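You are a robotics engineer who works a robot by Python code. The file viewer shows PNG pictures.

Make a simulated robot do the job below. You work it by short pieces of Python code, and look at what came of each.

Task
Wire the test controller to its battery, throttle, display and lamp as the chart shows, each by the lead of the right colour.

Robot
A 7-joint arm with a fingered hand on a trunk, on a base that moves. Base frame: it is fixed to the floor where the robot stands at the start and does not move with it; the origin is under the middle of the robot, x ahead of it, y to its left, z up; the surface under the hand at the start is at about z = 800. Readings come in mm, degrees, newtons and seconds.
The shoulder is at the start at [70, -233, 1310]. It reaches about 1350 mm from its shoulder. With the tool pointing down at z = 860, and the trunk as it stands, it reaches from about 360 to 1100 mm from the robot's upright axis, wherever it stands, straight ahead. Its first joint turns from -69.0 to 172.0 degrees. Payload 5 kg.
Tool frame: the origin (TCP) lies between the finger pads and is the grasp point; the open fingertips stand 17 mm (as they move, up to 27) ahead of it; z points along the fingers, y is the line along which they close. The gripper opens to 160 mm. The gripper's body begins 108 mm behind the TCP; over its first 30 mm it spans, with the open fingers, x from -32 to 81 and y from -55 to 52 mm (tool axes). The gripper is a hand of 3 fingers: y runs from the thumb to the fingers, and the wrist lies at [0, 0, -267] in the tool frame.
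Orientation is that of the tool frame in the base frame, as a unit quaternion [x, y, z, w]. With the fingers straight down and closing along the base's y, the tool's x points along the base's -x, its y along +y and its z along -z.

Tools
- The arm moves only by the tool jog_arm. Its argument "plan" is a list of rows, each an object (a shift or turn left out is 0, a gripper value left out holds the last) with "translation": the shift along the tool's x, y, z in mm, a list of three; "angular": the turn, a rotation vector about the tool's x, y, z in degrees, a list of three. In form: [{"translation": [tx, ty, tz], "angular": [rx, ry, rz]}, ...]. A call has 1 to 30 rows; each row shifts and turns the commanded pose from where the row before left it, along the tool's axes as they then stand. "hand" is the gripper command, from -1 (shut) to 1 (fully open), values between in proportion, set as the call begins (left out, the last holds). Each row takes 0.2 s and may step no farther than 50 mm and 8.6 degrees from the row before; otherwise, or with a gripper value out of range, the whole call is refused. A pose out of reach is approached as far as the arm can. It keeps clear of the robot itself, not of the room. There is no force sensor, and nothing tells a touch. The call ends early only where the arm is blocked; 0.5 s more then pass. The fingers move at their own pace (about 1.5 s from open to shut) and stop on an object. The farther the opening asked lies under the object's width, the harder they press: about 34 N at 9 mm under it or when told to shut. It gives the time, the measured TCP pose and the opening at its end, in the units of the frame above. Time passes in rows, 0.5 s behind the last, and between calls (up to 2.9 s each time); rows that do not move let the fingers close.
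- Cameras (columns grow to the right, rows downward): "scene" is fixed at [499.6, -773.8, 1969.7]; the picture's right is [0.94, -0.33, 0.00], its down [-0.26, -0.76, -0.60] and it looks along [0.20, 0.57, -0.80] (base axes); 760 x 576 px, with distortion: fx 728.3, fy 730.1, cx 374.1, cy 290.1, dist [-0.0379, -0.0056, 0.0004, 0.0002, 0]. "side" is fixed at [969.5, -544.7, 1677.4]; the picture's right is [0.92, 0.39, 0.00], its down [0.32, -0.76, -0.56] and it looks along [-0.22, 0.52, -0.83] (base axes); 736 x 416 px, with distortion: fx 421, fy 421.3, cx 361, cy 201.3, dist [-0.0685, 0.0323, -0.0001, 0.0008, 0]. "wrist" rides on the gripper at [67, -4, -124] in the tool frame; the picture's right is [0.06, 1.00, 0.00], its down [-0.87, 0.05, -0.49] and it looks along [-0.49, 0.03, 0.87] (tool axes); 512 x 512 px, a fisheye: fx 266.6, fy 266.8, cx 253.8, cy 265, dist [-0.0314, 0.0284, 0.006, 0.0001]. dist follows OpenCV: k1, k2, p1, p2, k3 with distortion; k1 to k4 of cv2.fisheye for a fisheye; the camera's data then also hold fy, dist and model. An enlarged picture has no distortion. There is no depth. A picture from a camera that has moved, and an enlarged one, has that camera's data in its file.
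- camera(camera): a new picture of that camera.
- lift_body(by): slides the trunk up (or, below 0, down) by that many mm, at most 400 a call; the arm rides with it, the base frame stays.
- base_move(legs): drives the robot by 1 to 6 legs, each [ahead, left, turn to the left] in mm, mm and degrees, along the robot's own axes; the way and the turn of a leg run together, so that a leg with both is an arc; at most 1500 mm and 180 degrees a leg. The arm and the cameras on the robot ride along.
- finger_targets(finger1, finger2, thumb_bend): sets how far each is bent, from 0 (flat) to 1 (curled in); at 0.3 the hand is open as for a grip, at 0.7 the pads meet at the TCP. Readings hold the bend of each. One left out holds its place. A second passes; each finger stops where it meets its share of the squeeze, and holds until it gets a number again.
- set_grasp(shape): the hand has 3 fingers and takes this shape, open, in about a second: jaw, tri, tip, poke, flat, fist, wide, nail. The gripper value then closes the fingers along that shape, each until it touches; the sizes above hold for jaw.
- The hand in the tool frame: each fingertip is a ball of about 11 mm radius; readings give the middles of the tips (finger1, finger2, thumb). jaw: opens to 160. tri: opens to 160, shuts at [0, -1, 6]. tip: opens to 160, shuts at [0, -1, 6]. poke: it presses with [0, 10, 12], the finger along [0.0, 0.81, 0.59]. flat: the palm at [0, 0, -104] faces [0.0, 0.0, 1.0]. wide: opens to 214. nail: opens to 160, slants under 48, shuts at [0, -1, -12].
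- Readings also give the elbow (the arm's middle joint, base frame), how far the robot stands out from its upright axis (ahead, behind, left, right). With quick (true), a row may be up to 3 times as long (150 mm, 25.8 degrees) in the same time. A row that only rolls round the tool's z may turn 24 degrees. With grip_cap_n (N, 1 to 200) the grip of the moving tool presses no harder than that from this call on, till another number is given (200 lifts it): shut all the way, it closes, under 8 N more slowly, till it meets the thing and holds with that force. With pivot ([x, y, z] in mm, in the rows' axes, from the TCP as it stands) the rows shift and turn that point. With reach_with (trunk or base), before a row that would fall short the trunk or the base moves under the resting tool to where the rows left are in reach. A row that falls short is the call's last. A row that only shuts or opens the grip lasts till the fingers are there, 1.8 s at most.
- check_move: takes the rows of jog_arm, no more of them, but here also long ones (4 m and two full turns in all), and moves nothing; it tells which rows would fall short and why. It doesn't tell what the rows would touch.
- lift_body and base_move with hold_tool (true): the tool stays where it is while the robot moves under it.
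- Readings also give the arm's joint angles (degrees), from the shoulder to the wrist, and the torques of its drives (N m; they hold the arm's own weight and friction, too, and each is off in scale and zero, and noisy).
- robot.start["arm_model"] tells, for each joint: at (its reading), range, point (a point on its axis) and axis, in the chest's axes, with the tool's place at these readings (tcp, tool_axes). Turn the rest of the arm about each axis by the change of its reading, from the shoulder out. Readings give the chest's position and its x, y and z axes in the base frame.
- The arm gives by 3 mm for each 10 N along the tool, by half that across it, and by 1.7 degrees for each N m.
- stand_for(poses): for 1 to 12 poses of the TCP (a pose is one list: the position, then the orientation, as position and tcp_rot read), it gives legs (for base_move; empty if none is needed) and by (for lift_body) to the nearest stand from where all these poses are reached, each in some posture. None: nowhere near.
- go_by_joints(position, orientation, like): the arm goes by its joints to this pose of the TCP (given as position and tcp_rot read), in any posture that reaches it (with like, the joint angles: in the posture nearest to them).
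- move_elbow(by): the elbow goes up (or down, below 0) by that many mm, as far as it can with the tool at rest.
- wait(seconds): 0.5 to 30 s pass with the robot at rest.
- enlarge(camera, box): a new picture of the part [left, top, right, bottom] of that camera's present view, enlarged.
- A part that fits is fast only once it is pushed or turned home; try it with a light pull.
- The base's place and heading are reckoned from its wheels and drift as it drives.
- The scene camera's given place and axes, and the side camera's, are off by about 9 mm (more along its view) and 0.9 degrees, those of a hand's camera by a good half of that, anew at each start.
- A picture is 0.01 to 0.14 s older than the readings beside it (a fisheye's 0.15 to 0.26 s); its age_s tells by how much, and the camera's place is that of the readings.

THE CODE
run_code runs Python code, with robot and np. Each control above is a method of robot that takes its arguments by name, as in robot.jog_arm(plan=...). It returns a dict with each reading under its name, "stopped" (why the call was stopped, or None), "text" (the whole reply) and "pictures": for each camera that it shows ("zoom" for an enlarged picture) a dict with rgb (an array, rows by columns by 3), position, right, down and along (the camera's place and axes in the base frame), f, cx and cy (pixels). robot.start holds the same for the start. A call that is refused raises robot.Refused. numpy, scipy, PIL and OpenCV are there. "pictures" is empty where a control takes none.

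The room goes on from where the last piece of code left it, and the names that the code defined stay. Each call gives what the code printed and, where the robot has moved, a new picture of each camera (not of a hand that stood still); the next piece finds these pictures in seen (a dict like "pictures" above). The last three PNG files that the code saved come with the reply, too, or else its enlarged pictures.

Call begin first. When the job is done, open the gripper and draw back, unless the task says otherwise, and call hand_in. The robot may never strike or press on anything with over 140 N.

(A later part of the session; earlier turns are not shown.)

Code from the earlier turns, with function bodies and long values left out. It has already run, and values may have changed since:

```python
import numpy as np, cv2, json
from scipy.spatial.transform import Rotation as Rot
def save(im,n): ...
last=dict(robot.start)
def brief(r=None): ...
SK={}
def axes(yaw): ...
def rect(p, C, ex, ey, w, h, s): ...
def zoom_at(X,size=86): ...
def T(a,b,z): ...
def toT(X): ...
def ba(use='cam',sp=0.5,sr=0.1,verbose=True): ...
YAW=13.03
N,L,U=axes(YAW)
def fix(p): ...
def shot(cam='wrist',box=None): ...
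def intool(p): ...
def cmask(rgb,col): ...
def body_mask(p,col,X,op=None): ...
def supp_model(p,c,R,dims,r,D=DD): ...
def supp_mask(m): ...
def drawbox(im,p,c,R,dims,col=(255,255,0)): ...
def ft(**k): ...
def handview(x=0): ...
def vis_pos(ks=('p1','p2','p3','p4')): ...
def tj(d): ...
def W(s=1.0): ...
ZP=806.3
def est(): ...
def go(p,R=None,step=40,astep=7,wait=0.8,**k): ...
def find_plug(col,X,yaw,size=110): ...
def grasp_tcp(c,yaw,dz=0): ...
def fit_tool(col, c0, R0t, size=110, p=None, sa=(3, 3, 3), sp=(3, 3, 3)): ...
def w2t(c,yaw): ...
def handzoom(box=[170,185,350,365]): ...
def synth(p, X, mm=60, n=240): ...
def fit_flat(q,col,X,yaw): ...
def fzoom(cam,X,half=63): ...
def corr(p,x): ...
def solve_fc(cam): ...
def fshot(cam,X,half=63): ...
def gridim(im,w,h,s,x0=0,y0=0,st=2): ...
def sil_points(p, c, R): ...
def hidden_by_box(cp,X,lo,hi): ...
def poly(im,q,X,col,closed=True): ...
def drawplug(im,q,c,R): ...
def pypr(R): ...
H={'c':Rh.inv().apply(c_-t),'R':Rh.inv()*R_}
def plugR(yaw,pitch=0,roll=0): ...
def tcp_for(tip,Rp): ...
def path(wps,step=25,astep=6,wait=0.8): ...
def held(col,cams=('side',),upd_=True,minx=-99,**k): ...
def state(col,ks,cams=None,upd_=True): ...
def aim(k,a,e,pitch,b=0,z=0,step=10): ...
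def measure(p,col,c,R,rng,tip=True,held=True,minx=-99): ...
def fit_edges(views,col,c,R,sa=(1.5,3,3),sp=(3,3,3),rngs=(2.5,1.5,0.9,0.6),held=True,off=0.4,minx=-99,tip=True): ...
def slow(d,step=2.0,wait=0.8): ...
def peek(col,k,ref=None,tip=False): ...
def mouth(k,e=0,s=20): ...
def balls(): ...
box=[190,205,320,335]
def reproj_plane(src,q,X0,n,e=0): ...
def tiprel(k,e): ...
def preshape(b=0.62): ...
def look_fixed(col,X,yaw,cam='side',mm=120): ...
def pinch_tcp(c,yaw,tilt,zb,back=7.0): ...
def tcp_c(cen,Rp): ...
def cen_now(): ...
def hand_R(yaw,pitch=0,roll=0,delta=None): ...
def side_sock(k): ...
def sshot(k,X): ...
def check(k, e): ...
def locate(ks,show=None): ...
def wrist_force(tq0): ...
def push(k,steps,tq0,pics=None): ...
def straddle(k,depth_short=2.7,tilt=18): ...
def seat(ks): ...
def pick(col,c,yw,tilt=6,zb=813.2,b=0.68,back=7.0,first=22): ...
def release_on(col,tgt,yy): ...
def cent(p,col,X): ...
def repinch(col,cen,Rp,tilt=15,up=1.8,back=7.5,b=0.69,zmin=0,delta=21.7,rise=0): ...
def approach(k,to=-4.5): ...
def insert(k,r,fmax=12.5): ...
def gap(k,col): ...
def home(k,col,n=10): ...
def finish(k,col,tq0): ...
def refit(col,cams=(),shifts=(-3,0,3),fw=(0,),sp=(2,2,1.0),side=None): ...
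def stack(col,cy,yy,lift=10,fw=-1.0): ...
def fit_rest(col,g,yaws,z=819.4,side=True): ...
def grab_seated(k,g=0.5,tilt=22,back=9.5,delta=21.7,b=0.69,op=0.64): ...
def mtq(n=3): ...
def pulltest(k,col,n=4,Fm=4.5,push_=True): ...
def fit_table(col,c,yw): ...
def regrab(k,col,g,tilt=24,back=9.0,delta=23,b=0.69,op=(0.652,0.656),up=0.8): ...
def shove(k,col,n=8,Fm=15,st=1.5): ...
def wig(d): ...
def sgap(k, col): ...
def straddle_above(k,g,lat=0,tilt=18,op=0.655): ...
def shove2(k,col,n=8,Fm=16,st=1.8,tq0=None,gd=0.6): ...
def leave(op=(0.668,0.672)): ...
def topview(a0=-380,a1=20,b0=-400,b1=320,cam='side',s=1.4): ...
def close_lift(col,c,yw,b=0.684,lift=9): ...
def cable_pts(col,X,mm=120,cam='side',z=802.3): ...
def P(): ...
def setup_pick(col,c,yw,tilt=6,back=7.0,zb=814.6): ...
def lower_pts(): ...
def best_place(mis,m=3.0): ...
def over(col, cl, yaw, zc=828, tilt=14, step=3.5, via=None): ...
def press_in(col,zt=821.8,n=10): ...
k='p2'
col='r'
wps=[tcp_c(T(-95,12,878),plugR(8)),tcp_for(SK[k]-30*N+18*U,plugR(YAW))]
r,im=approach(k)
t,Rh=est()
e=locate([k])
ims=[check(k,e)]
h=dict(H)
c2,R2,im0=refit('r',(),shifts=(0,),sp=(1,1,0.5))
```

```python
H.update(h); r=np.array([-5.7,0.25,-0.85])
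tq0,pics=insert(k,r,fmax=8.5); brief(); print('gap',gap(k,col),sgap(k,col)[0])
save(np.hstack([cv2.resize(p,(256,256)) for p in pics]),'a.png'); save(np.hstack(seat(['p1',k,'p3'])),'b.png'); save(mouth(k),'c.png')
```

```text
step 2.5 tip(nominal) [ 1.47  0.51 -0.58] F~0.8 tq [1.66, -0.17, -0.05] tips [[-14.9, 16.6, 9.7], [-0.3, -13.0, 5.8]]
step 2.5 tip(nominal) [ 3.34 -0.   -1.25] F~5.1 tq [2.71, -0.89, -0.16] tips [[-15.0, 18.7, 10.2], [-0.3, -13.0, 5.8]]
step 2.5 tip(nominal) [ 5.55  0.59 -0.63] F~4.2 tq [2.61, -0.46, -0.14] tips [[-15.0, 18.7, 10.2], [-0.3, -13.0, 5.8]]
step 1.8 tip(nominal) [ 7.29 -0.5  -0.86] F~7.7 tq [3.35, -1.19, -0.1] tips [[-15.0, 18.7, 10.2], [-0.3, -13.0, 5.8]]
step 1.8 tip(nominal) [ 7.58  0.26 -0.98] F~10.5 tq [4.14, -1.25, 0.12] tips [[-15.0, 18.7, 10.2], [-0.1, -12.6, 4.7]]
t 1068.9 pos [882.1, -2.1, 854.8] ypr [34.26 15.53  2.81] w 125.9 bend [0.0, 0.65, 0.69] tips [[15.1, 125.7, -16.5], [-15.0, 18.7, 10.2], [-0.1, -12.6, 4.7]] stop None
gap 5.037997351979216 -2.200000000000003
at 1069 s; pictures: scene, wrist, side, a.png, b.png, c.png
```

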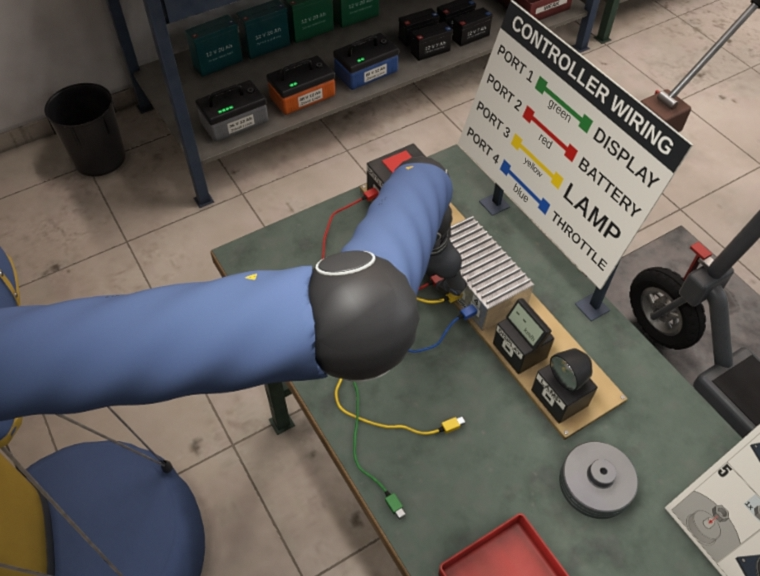

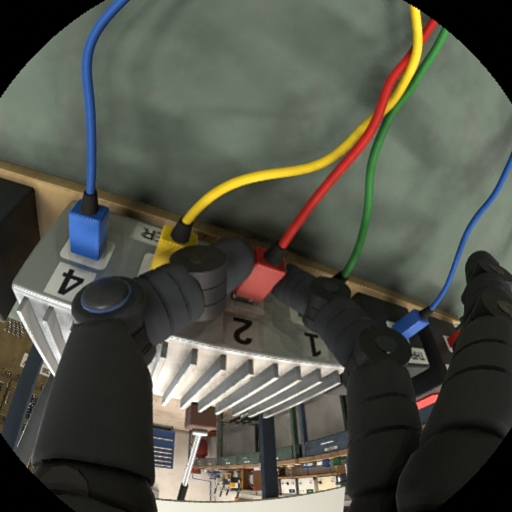

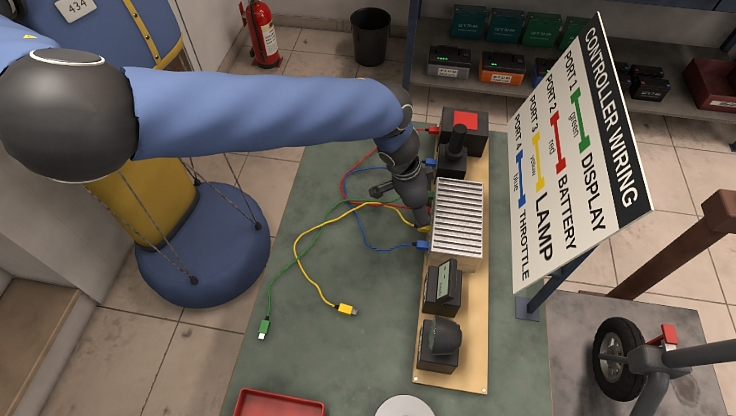

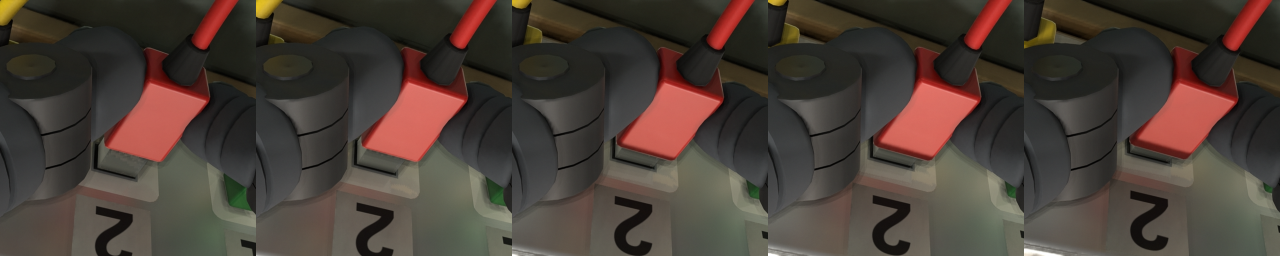

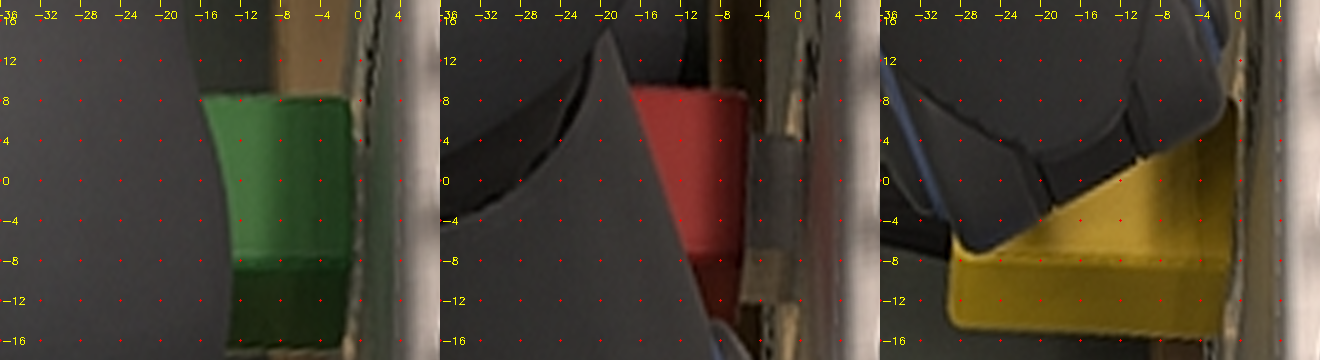

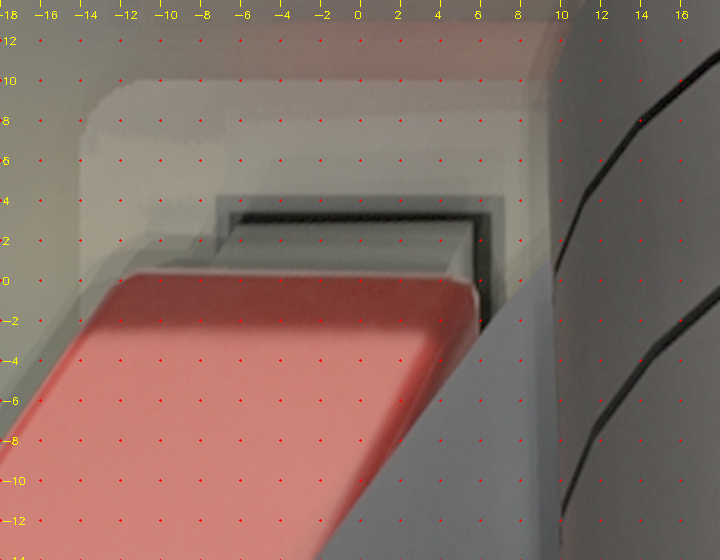

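```python
slow(-3*N,2,0.5); print(last['joint torques'][4:])
ft(finger2=0.645); brief(); ft(thumb_bend=0.672); brief(); g=gap(k,col); print('gap',g)
ims=straddle(k,g-1); print('gap',gap(k,col))
save(np.hstack(ims),'a.png'); save(np.hstack(seat(['p1',k,'p3'])),'b.png')
```

```text
[3.17, -0.3, 0.1]
t 1071.2 pos [882.4, -1.5, 854.8] ypr [34.29 15.77  2.74] w 127.1 bend [0.0, 0.64, 0.69] tips [[15.1, 125.7, -16.5], [-14.5, 19.7, 10.3], [-0.4, -14.0, 4.9]] stop None
t 1072.6 pos [880.2, -1.5, 854.7] ypr [34.29 15.77  2.74] w 128.4 bend [0.0, 0.64, 0.67] tips [[15.1, 125.7, -16.5], [-15.4, 21.1, 9.8], [0.5, -14.9, 2.9]] stop None
gap 5.384805913204784
   p2 BAD hole -0.35 -0.15 bezel 0.42 -0.16
t 1081.6 pos [859.0, -4.2, 854.3] ypr [42.72 16.7  -7.32] w 127.5 bend [0.0, 0.69, 0.69] tips [[15.1, 125.7, -16.5], [-14.8, 12.8, 6.5], [0.3, -14.8, 5.1]] stop None
balls [[-44.95  14.67   0.2 ]
 [-45.24 -16.82   0.56]]
gap 4.982031132614443
at 1082 s; pictures: scene, wrist, side, a.png, b.png
```

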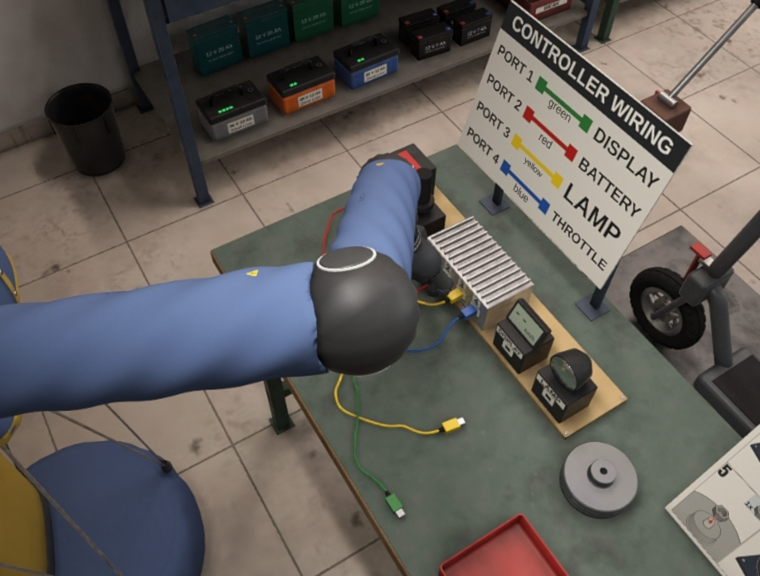

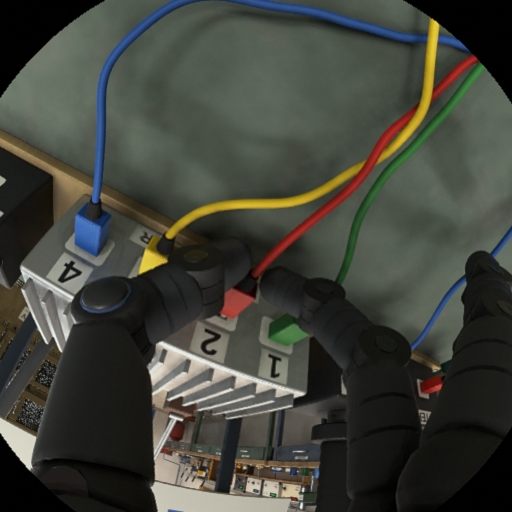

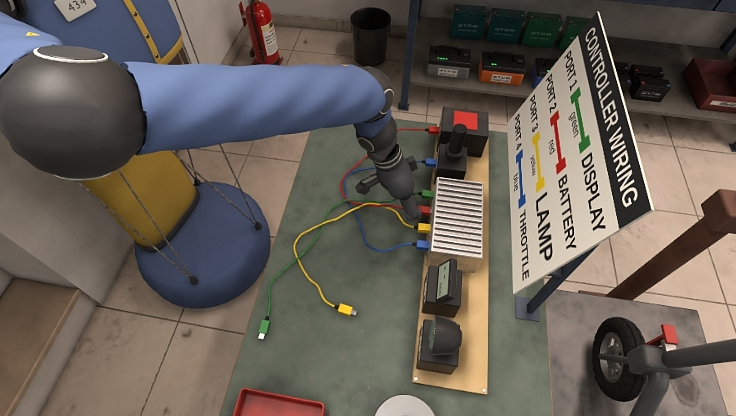

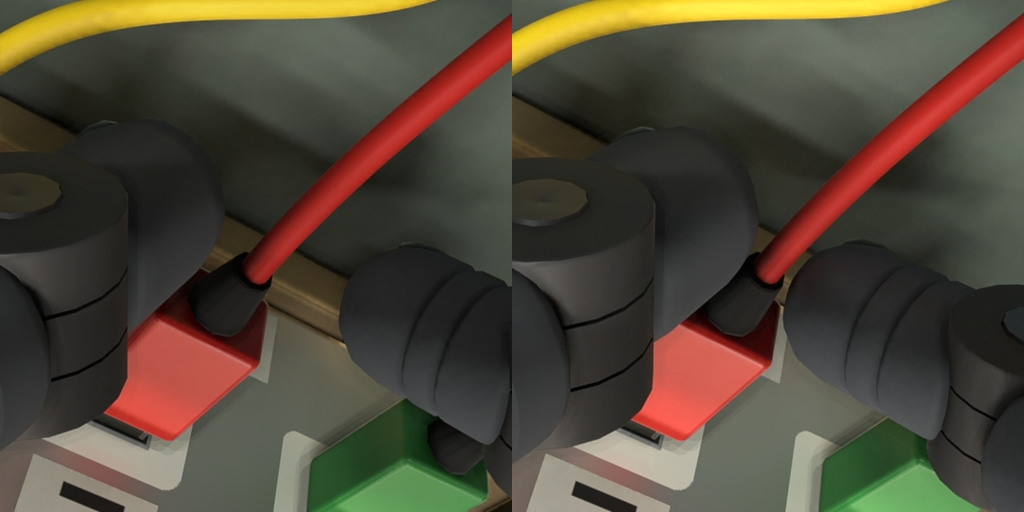

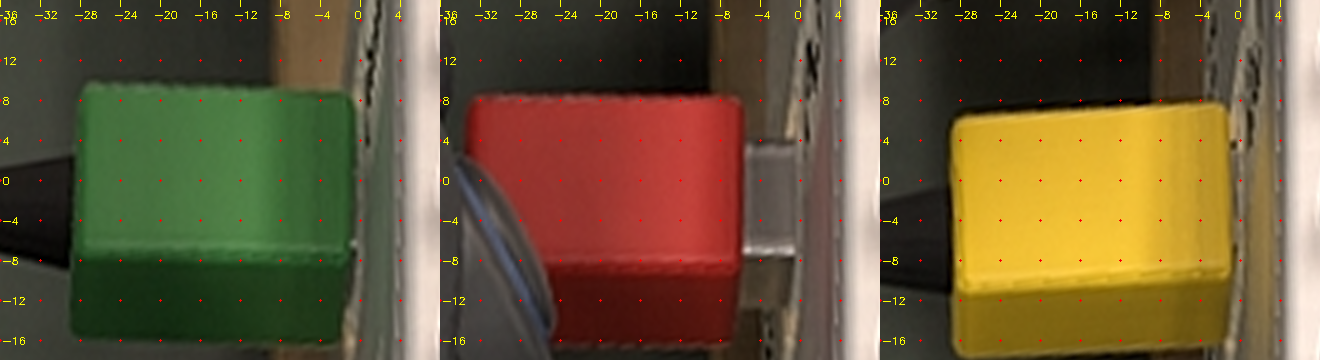

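```python
def sgap(k,col):
    p=sshot(k,SK[k]-10*N); s=10; im=rect(p,SK[k]-14*N+6.5*U,N,L,44,36,s)
    hsv=cv2.cvtColor(im,cv2.COLOR_RGB2HSV).astype(np.float32); pr=hsv[int(13*s):int(22*s),:,1].mean(0)
    i0=int(27.5*s); ref=np.median(pr[int(26.5*s):int(28.5*s)]); j=i0
    while j<len(pr)-1 and pr[j]>0.72*ref: j+=1
    return 36-j/s,gridim(im,44,36,10,-14,0,4)
print([round(sgap(kk,None)[0],1) for kk in ['p1','p2','p3','p4','thr','bat']])
ft(finger2=0.698,thumb_bend=0.701); W(0.5); print((toT(balls()[1:])-toT(SK[k])).round(1).tolist())
slow(1.0*N+0.7*U+0.5*L,1.5,0.5)
tq0,ims=shove2(k,col,n=8)
save(np.hstack(ims[-4:]),'b.png'); save(shot('wrist',box)['rgb'],'a.png')
```

```text
[0.5, 5.6, 0.7, 0.1, 0.3, 0.5]
[[-45.0, 14.6, 0.3], [-46.5, -14.8, 0.1]]
push 0 F 0.3 gap 5.60 [[-42.2, 15.1, -0.2], [-43.7, -13.2, 0.9]] [0.02 0.06 0.07]
push 1 F 1.0 gap 5.60 [[-42.0, 14.1, 1.7], [-43.4, -14.9, 2.8]] [ 0.16 -0.21  0.11]
push 2 F 3.6 gap 5.60 [[-39.5, 13.9, 1.3], [-41.9, -14.0, -1.1]] [ 0.7  -0.66  0.16]
push 3 F 5.9 gap 5.00 [[-39.4, 14.6, 0.2], [-41.9, -15.1, 1.7]] [ 1.14 -1.12  0.09]
push 4 F 9.0 gap 4.50 [[-38.2, 14.2, 0.7], [-40.7, -12.9, -0.6]] [ 1.96 -1.44  0.05]
push 5 F 13.9 gap 4.30 [[-37.1, 13.5, 0.3], [-39.6, -13.6, -0.9]] [ 3.1  -2.14  0.19]
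push 6 F 9.4 gap 0.60 [[-33.5, 13.7, 1.5], [-35.9, -14.1, -0.1]] [ 1.9  -1.66 -0.06]
push 7 F 9.4 gap 0.20 [[-33.1, 15.3, -3.4], [-35.7, -14.0, 2.3]] [ 1.92 -1.67  0.03]
at 1095 s; pictures: scene, wrist, side, b.png, a.png
```

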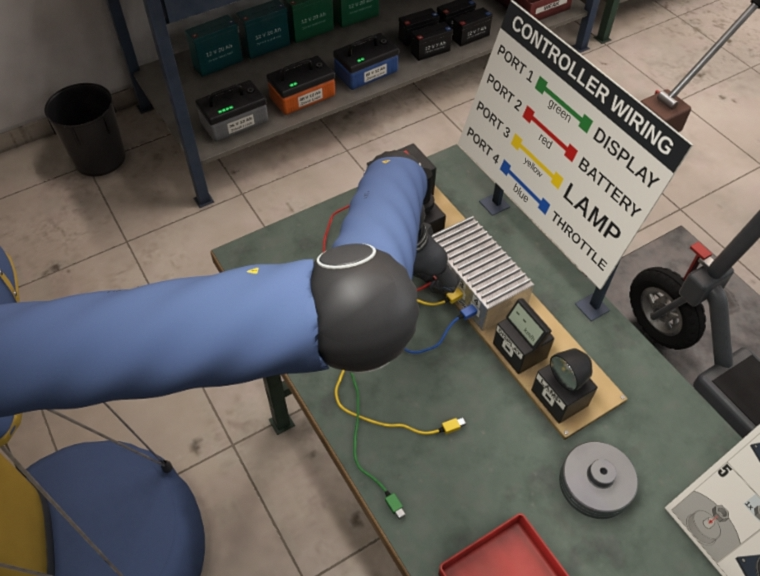

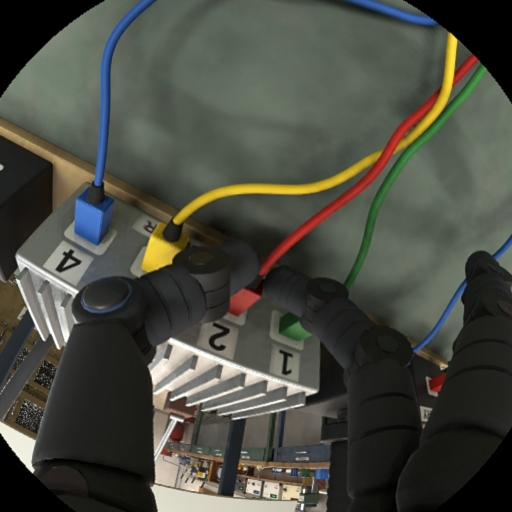

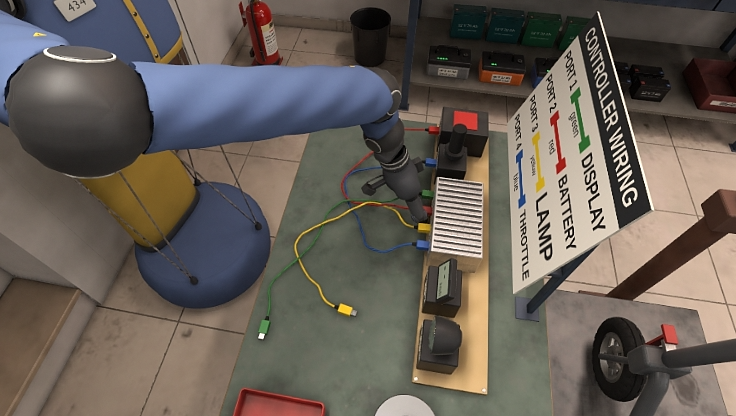

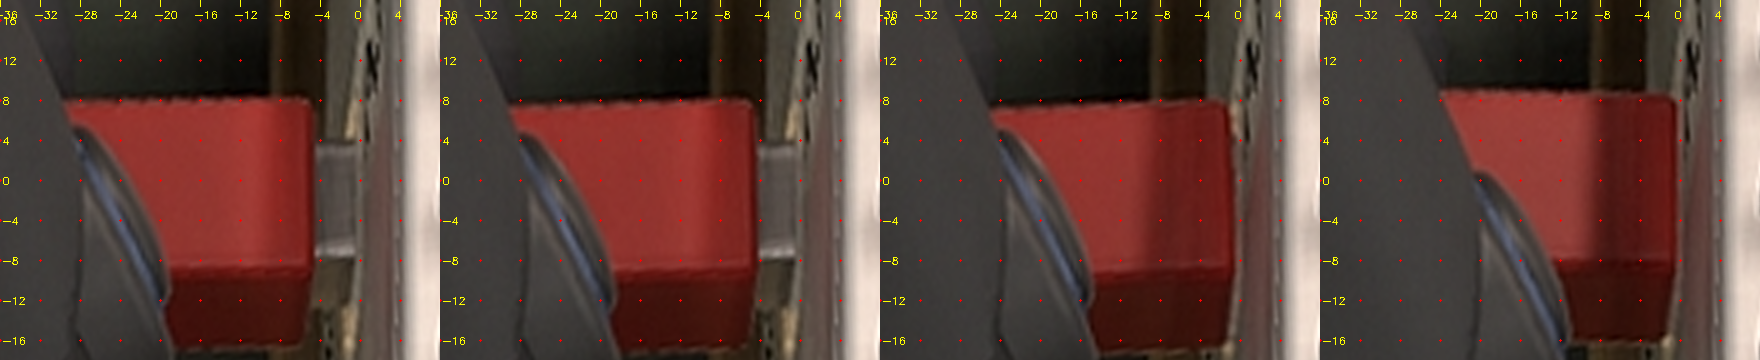

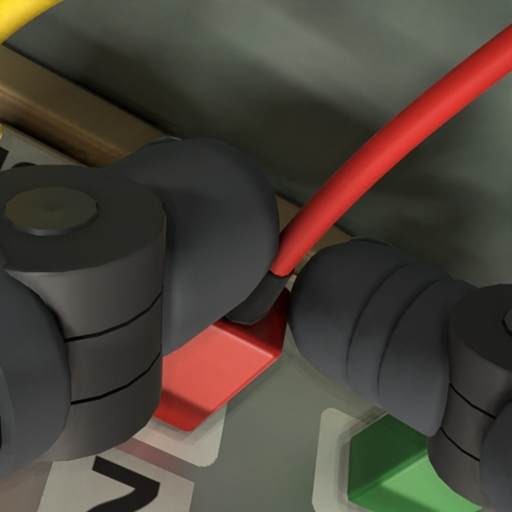

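```python
def leave(op=(0.675,0.678)):
    slow(-5*N,2,0.5); ft(finger2=op[0],thumb_bend=op[1]); brief()
    slow(-4*N+24*U,4,0.5); slow(-30*N+35*U,12,0.6)
leave()
t,Rh=est(); go(t-60*N+20*U,None,step=20)
print([round(sgap(kk,None)[0],1) for kk in ['p1','p2','p3','p4','thr','bat']])
save(np.hstack(seat(['p1','p2','p3','p4'])),'b.png'); save(topview(),'c.png')
cyr,yyr,i2=look_fixed('y',T(-162,-226,ZP),YAW-5,'side')
cg,yg,i3=look_fixed('g',T(-321,-293,ZP),YAW-90,'side'); save(np.hstack([i2,i3]),'a.png')
```

```text
t 1097.7 pos [869.0, -1.0, 854.3] ypr [42.81 16.73 -7.22] w 131.8 bend [0.0, 0.67, 0.67] tips [[15.1, 125.7, -16.5], [-14.9, 17.2, 6.7], [0.2, -17.8, 4.9]] stop None
[0.5, 0.3, 0.7, 0.1, 0.3, 0.5]
side T [-160.82 -228.82  806.3 ] yaw 3.0286216837385087 res 0.40556316507092754
side T [-319.68 -294.05  806.3 ] yaw -77.17697751491652 res 0.6964251716580852
at 1104 s; pictures: scene, wrist, side, b.png, c.png, a.png
```

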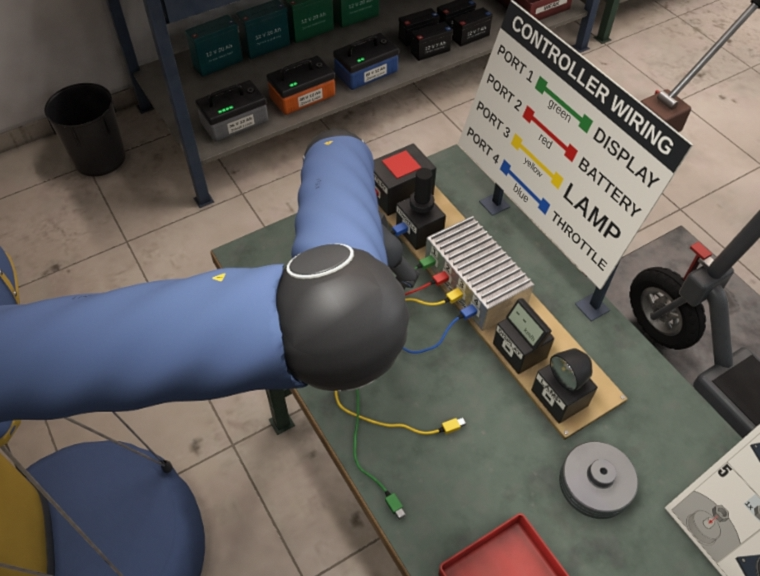

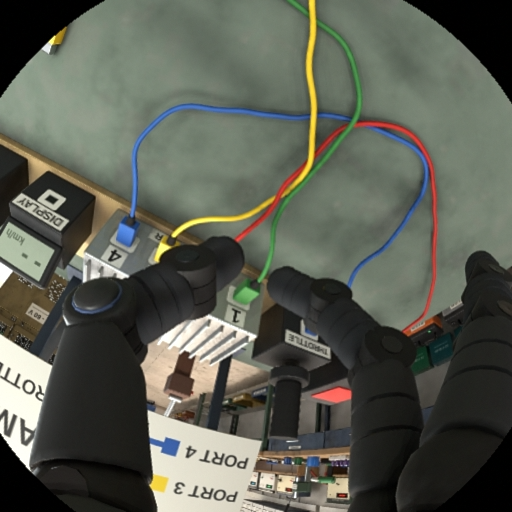

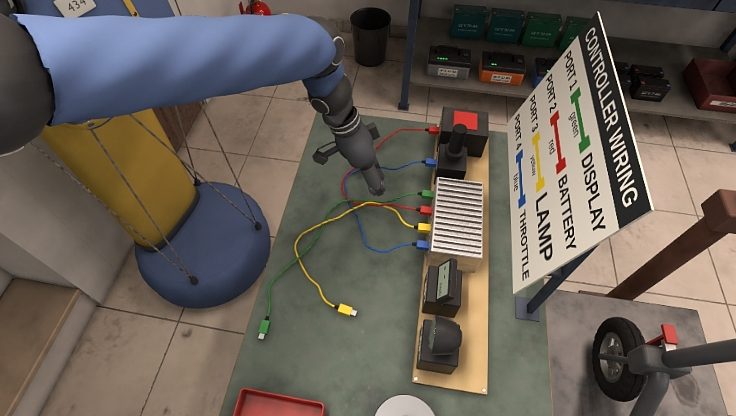

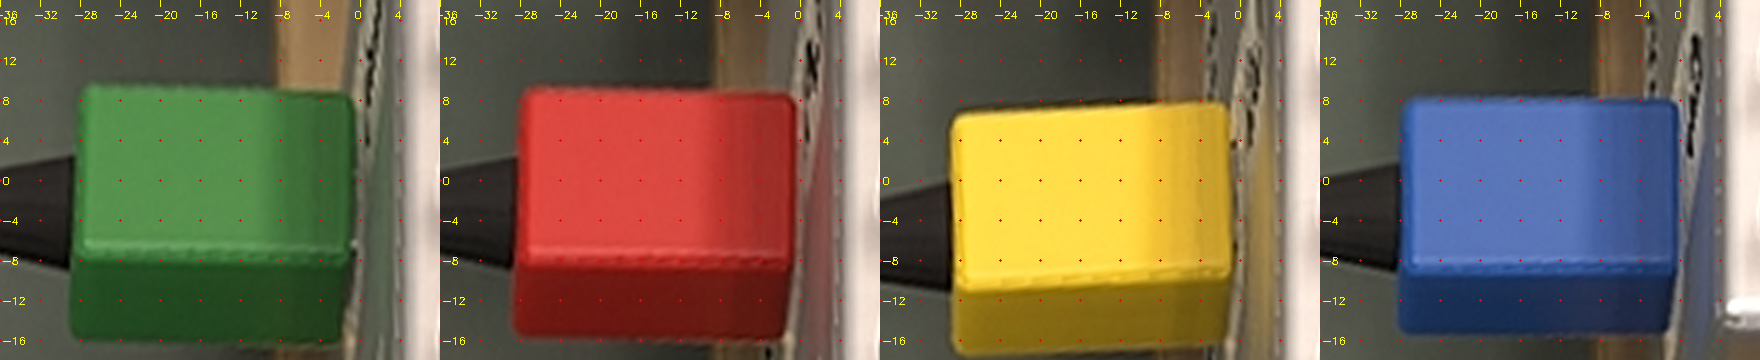

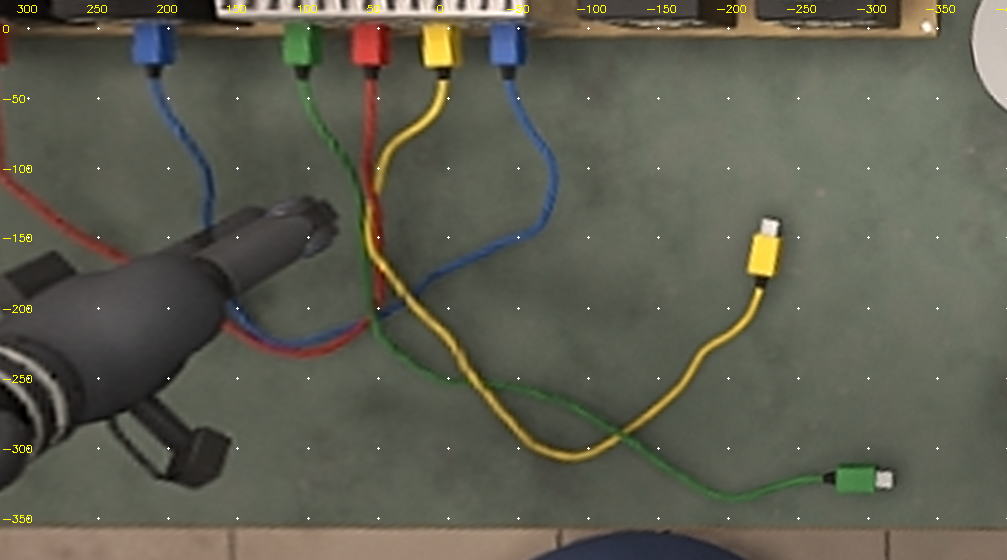

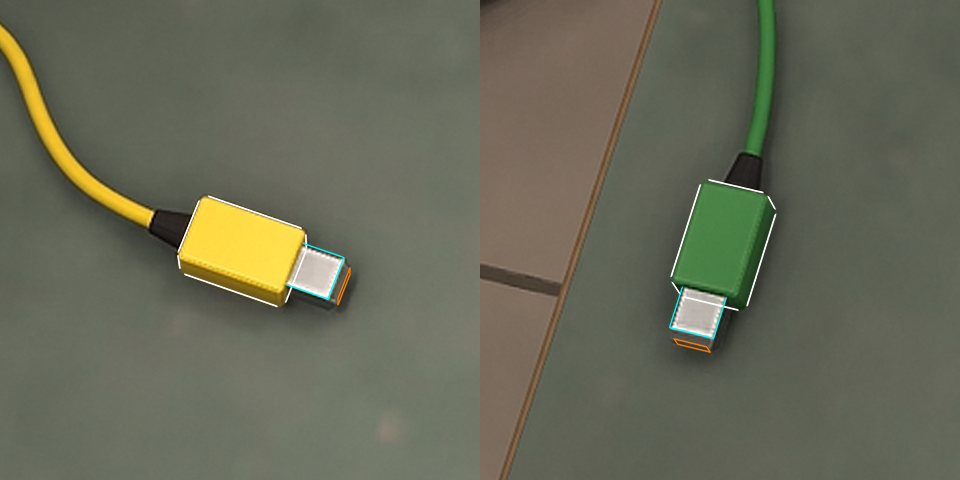

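```python
col='g'; preshape(0.63)
p,R=pinch_tcp(cg,yg,6,850)
path([(T(-230,-120,920),hand_R(-30,10)),(T(-310,-270,890),hand_R(-70,6)),(p,R)],step=30,astep=7); brief(); print(last['joint angles'])
c,yw,im=find_plug('g',cg,yg); c,yw,im2=fit_table('g',c,yw)
c,yw,im3=setup_pick('g',c,yw,zb=814.1)
save(np.hstack([im2,im3,shot('wrist',box)['rgb']]),'a.png')
```

```text
t 1109.3 pos [663.0, -357.3, 854.7] ypr [-54.07   6.11  -0.62] w 139.1 bend [0.0, 0.63, 0.63] tips [[15.1, 125.7, -16.5], [-15.0, 25.1, 7.2], [-0.4, -25.3, 4.9]] stop None
[106.9, 50.4, -126.4, 116.7, -68.1, -5.9, 117.0]
plug g [ 670.81 -368.04  806.3 ] T [-318.99 -292.71  806.3 ] yaw -77.1 res 0.31
edges [-319.04 -292.58  806.28] [-76.83   0.02  -0.12] res 0.35
edges [-318.65 -293.06  806.17] [-76.88  -0.44  -0.01] res 0.32
edges [-317.82 -293.32  806.21] [-76.97  -0.36   0.04] res 0.28
balls [[-6.3, 19.8, 7.0], [-5.6, -22.4, 8.6]] [813.32 814.87] [43.84, -10.81, 11.35, -2.41, 0.36, -0.03, 0.0] [0.0, 0.66, 0.66]
at 1117 s; pictures: scene, wrist, side, a.png
```

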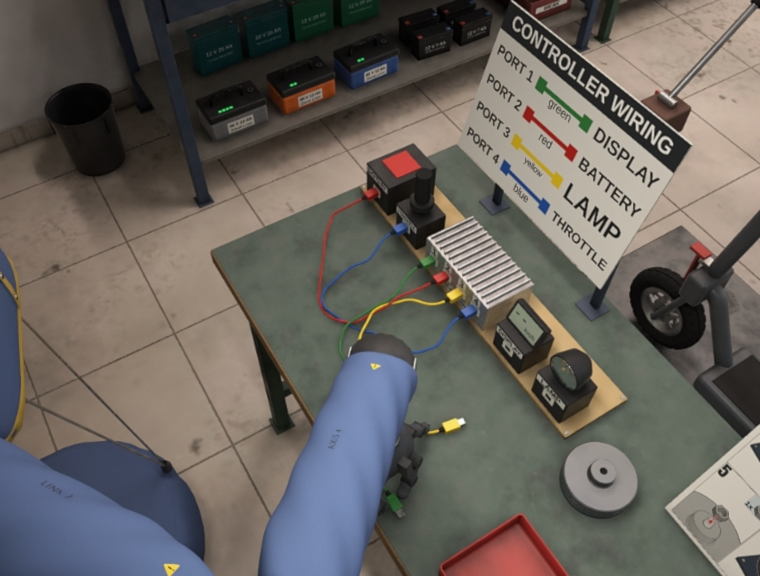

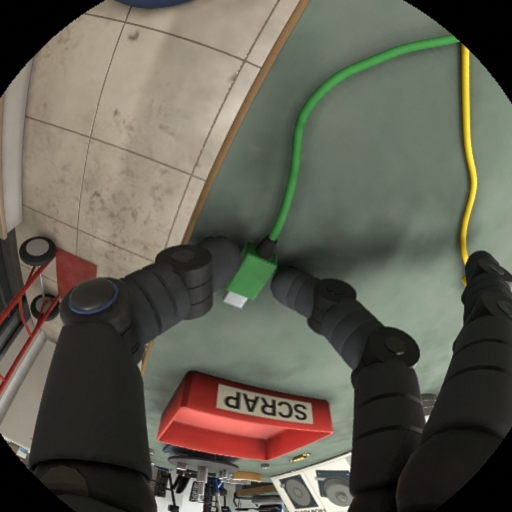

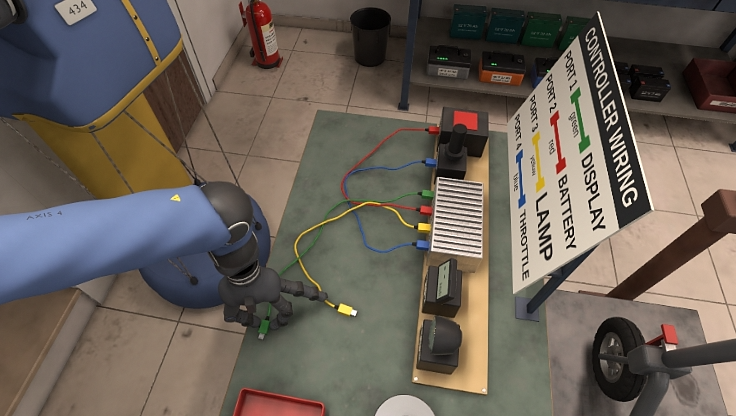

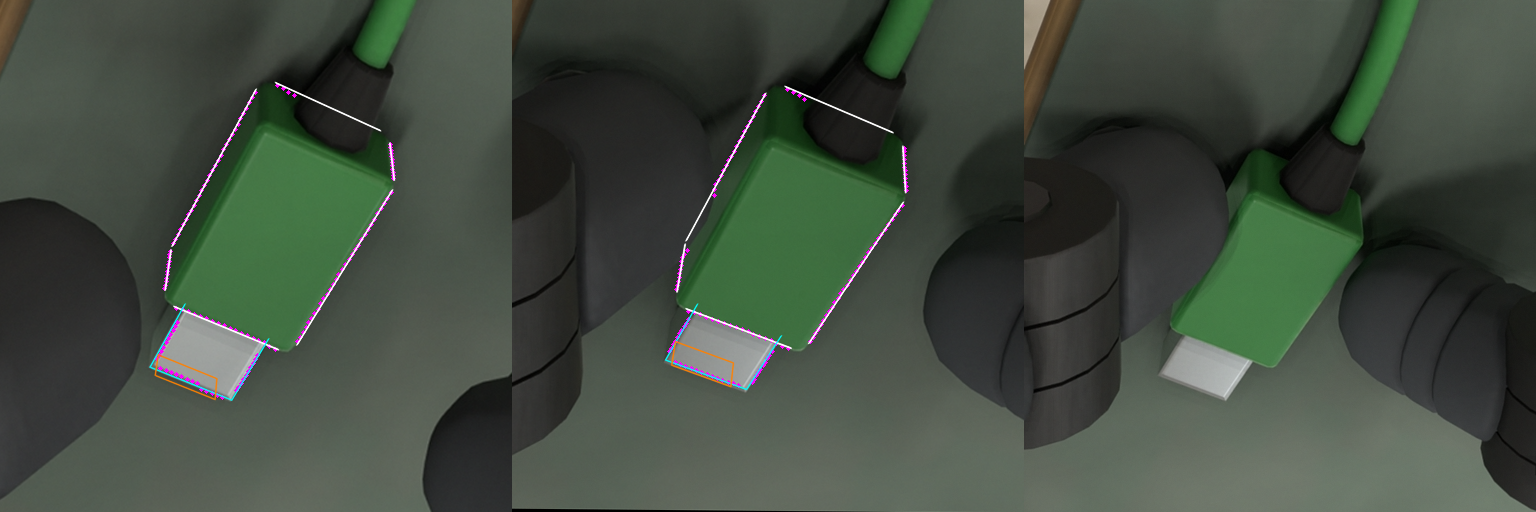

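```python
slow(0.7*U,1,0.6); print(balls()[1:,2])
def close_lift(col,c,yw,b=0.684,lift=10):
    ft(finger2=b,thumb_bend=b); W(0.5); brief(); ims=[shot('wrist',box)['rgb']]; print(balls()[1:,2])
    c1,R1=w2t(c,yw); tips=np.array(last['fingertips']); c1[1]=(tips[1,1]+tips[2,1])/2-2.0; H.update(c=c1,R=R1*Rot.from_euler('z',-3,degrees=True))
    slow(lift*U,2); brief(); ims.append(shot('wrist',box)['rgb'])
    c2,R2,im=refit(col,('side',))
    save(np.hstack(ims),'a.png'); save(im,'b.png'); return c2,R2
c2,R2=close_lift('g',c,yw)
```

```text
[812.65 814.21]
t 1119.7 pos [664.4, -356.6, 818.9] ypr [-54.57   6.73  -0.79] w 138.6 bend [0.0, 0.72, 0.61] tips [[15.1, 125.7, -16.5], [-15.0, 5.9, 3.2], [-0.4, -26.6, 2.8]] stop None
[816.79 815.96]
t 1121.7 pos [665.0, -355.6, 828.3] ypr [-54.57   6.73  -0.79] w 138.6 bend [0.0, 0.72, 0.61] tips [[15.1, 125.7, -16.5], [-15.0, 5.9, 3.2], [-0.4, -26.6, 2.8]] stop None
held: cen [-325.44 -296.35  819.28] ypr [-81.96   2.66  10.66] in tool [-12.74  -9.45  11.3 ] n 44 res 0.37
at 1122 s; pictures: scene, wrist, side, a.png, b.png
```

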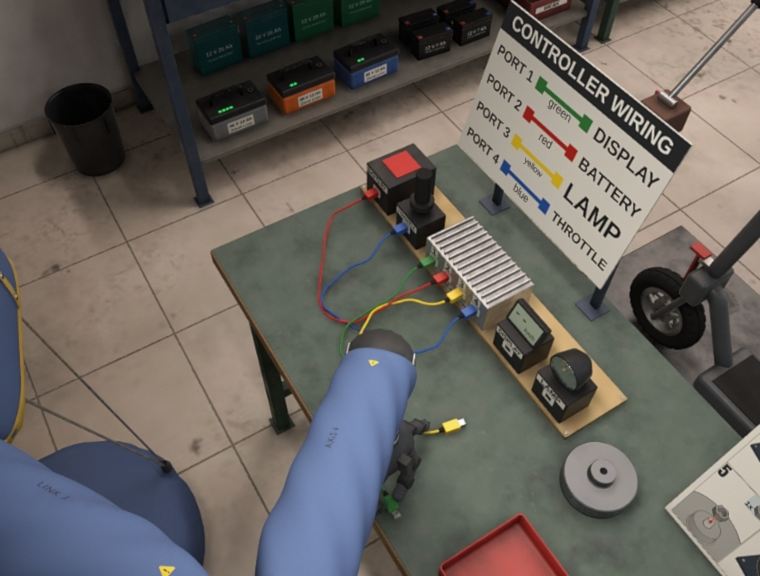

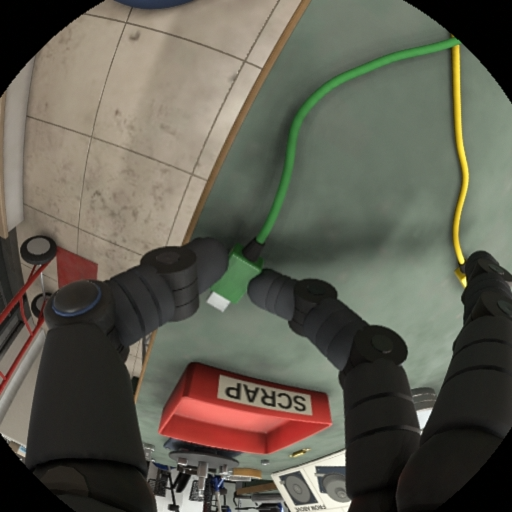

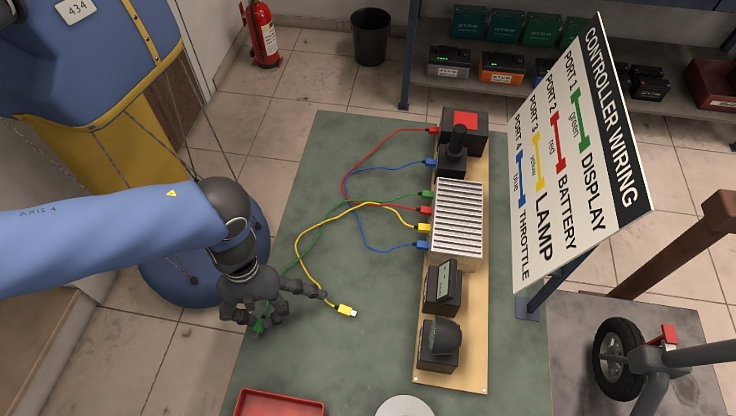

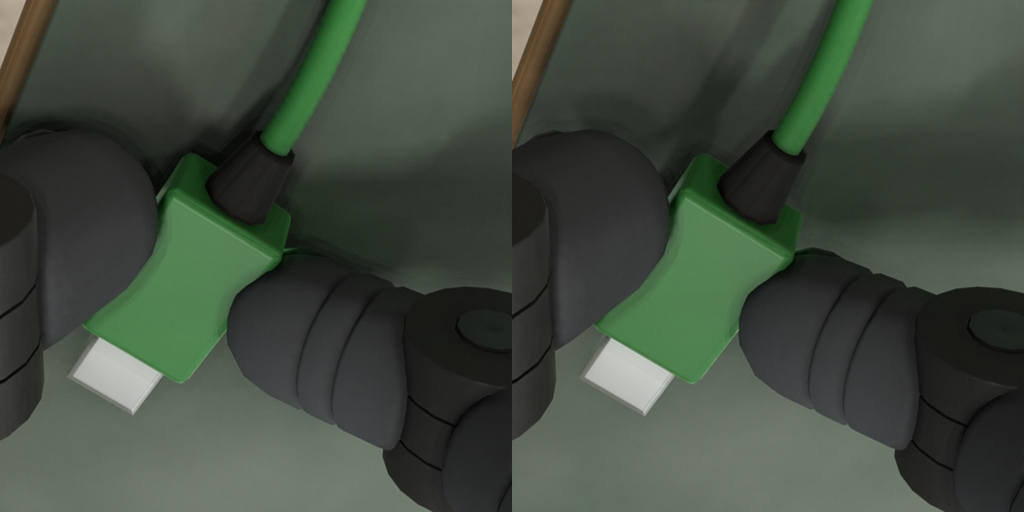

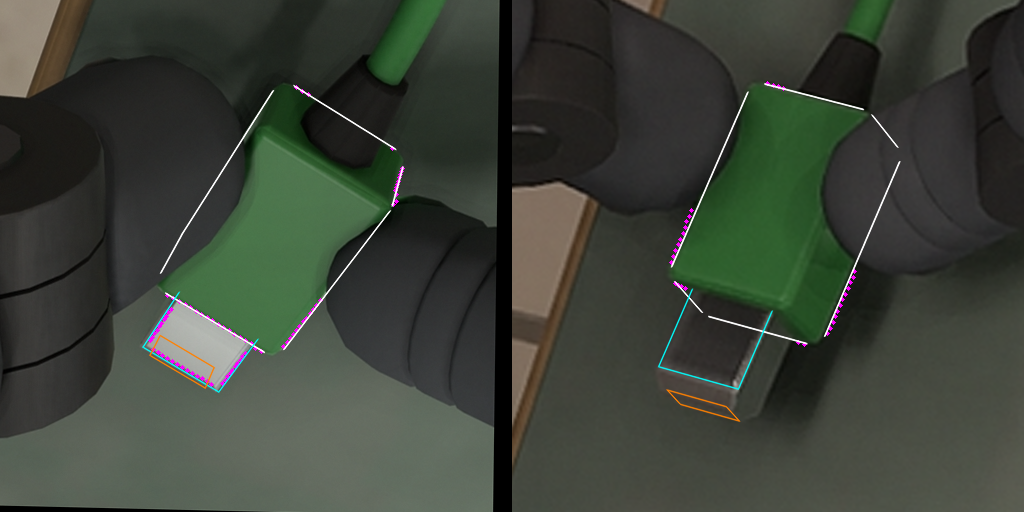

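```python
ims=[]; ok=True
for (a,b,z,psi) in [(-292,-300,819,-62),(-240,-275,822,-35)]:
    p,R=tcp_c(T(a,b,z),plugR(YAW+psi,3,10)); go(p,R,step=4.5,astep=3,wait=0.6); print(last['fingertips'][1:])
    h0=H['c'].copy(); c2,R2,im=refit('g',(),shifts=(0,)); ims.append(im)
    if np.linalg.norm(H['c']-h0)>3: ok=False; break
cyr,yyr,i2=look_fixed('y',cyr,yyr,'side')
save(np.hstack(ims),'a.png'); save(topview(),'c.png')
```

```text
[[-15.0, 5.9, 3.2], [-0.4, -26.6, 2.8]]
held: cen [-292.38 -301.22  818.69] ypr [-49.1    3.84  10.75] in tool [-12.59  -9.51  11.19] n 46 res 0.16
[[-15.0, 5.9, 3.2], [-0.4, -26.6, 2.8]]
held: cen [-238.44 -273.6   822.71] ypr [-22.21   4.56  10.01] in tool [-12.79  -9.69  11.61] n 46 res 0.21
side T [-161.18 -230.16  806.3 ] yaw 0.33555048321492764 res 0.537704240889277
at 1128 s; pictures: scene, wrist, side, a.png, c.png
```

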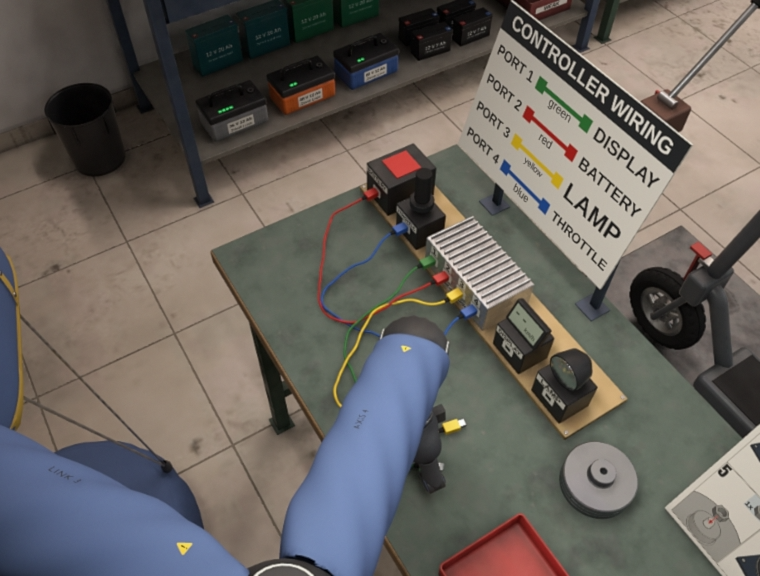

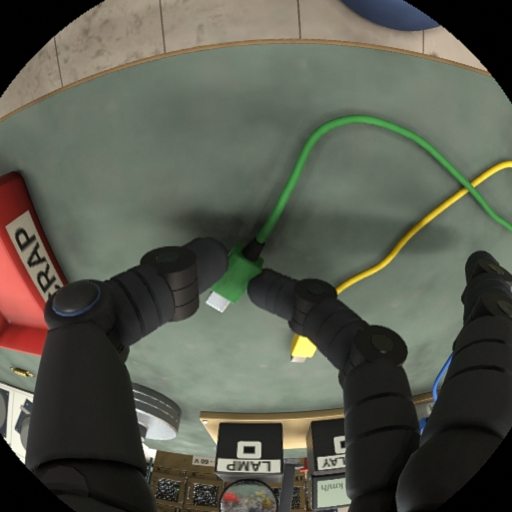

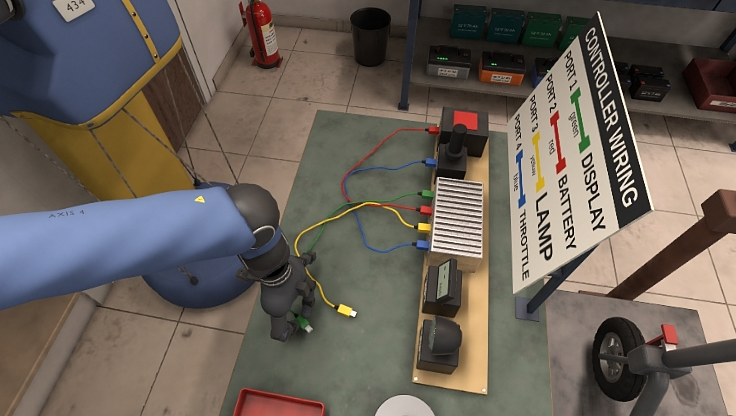

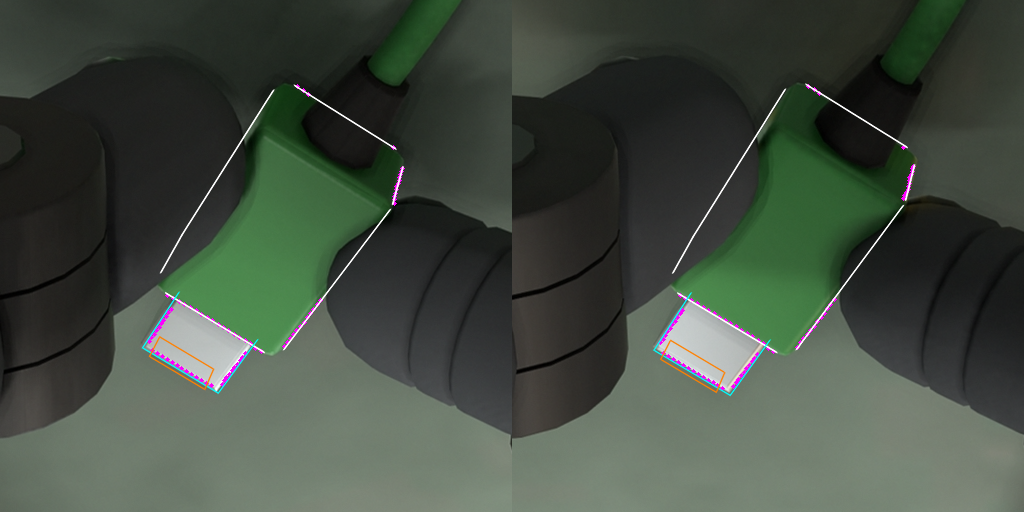

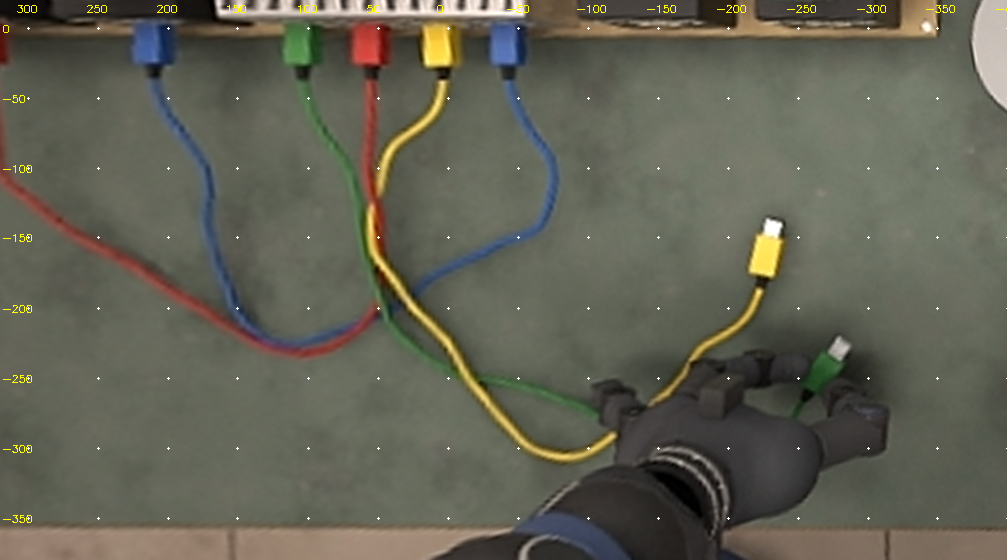

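```python
f=axes(yyr)[0]
path([tcp_c(cyr+[0,0,24]-30*f-10*axes(yyr)[1],plugR(yyr-8,2,7)),tcp_c(cyr+[0,0,20]+1*f,plugR(yyr+2,0,3))],step=4,astep=2.5)
c2,R2,im=refit('g',('side',),shifts=(0,)); print('f1',toT(balls()[0]))
q=synth(fshot('side',cyr),cyr+[0,0,8],100,640); drawplug(q['rgb'],q,cyr,plugR(yyr)); drawplug(q['rgb'],q,c2,R2)
z=zoom_at(cyr+[0,0,10],130); drawplug(z['rgb'],z,cyr,plugR(yyr))
save(im,'a.png'); save(q['rgb'],'b.png'); save(z['rgb'],'c.png')
```

```text
held: cen [-160.03 -230.11  824.92] ypr [ 1.46 -1.64  1.56] in tool [-13.63  -9.73  12.74] n 46 res 0.23
f1 [-227.25 -106.72  841.54]
at 1134 s; pictures: scene, wrist, side, a.png, b.png, c.png
```

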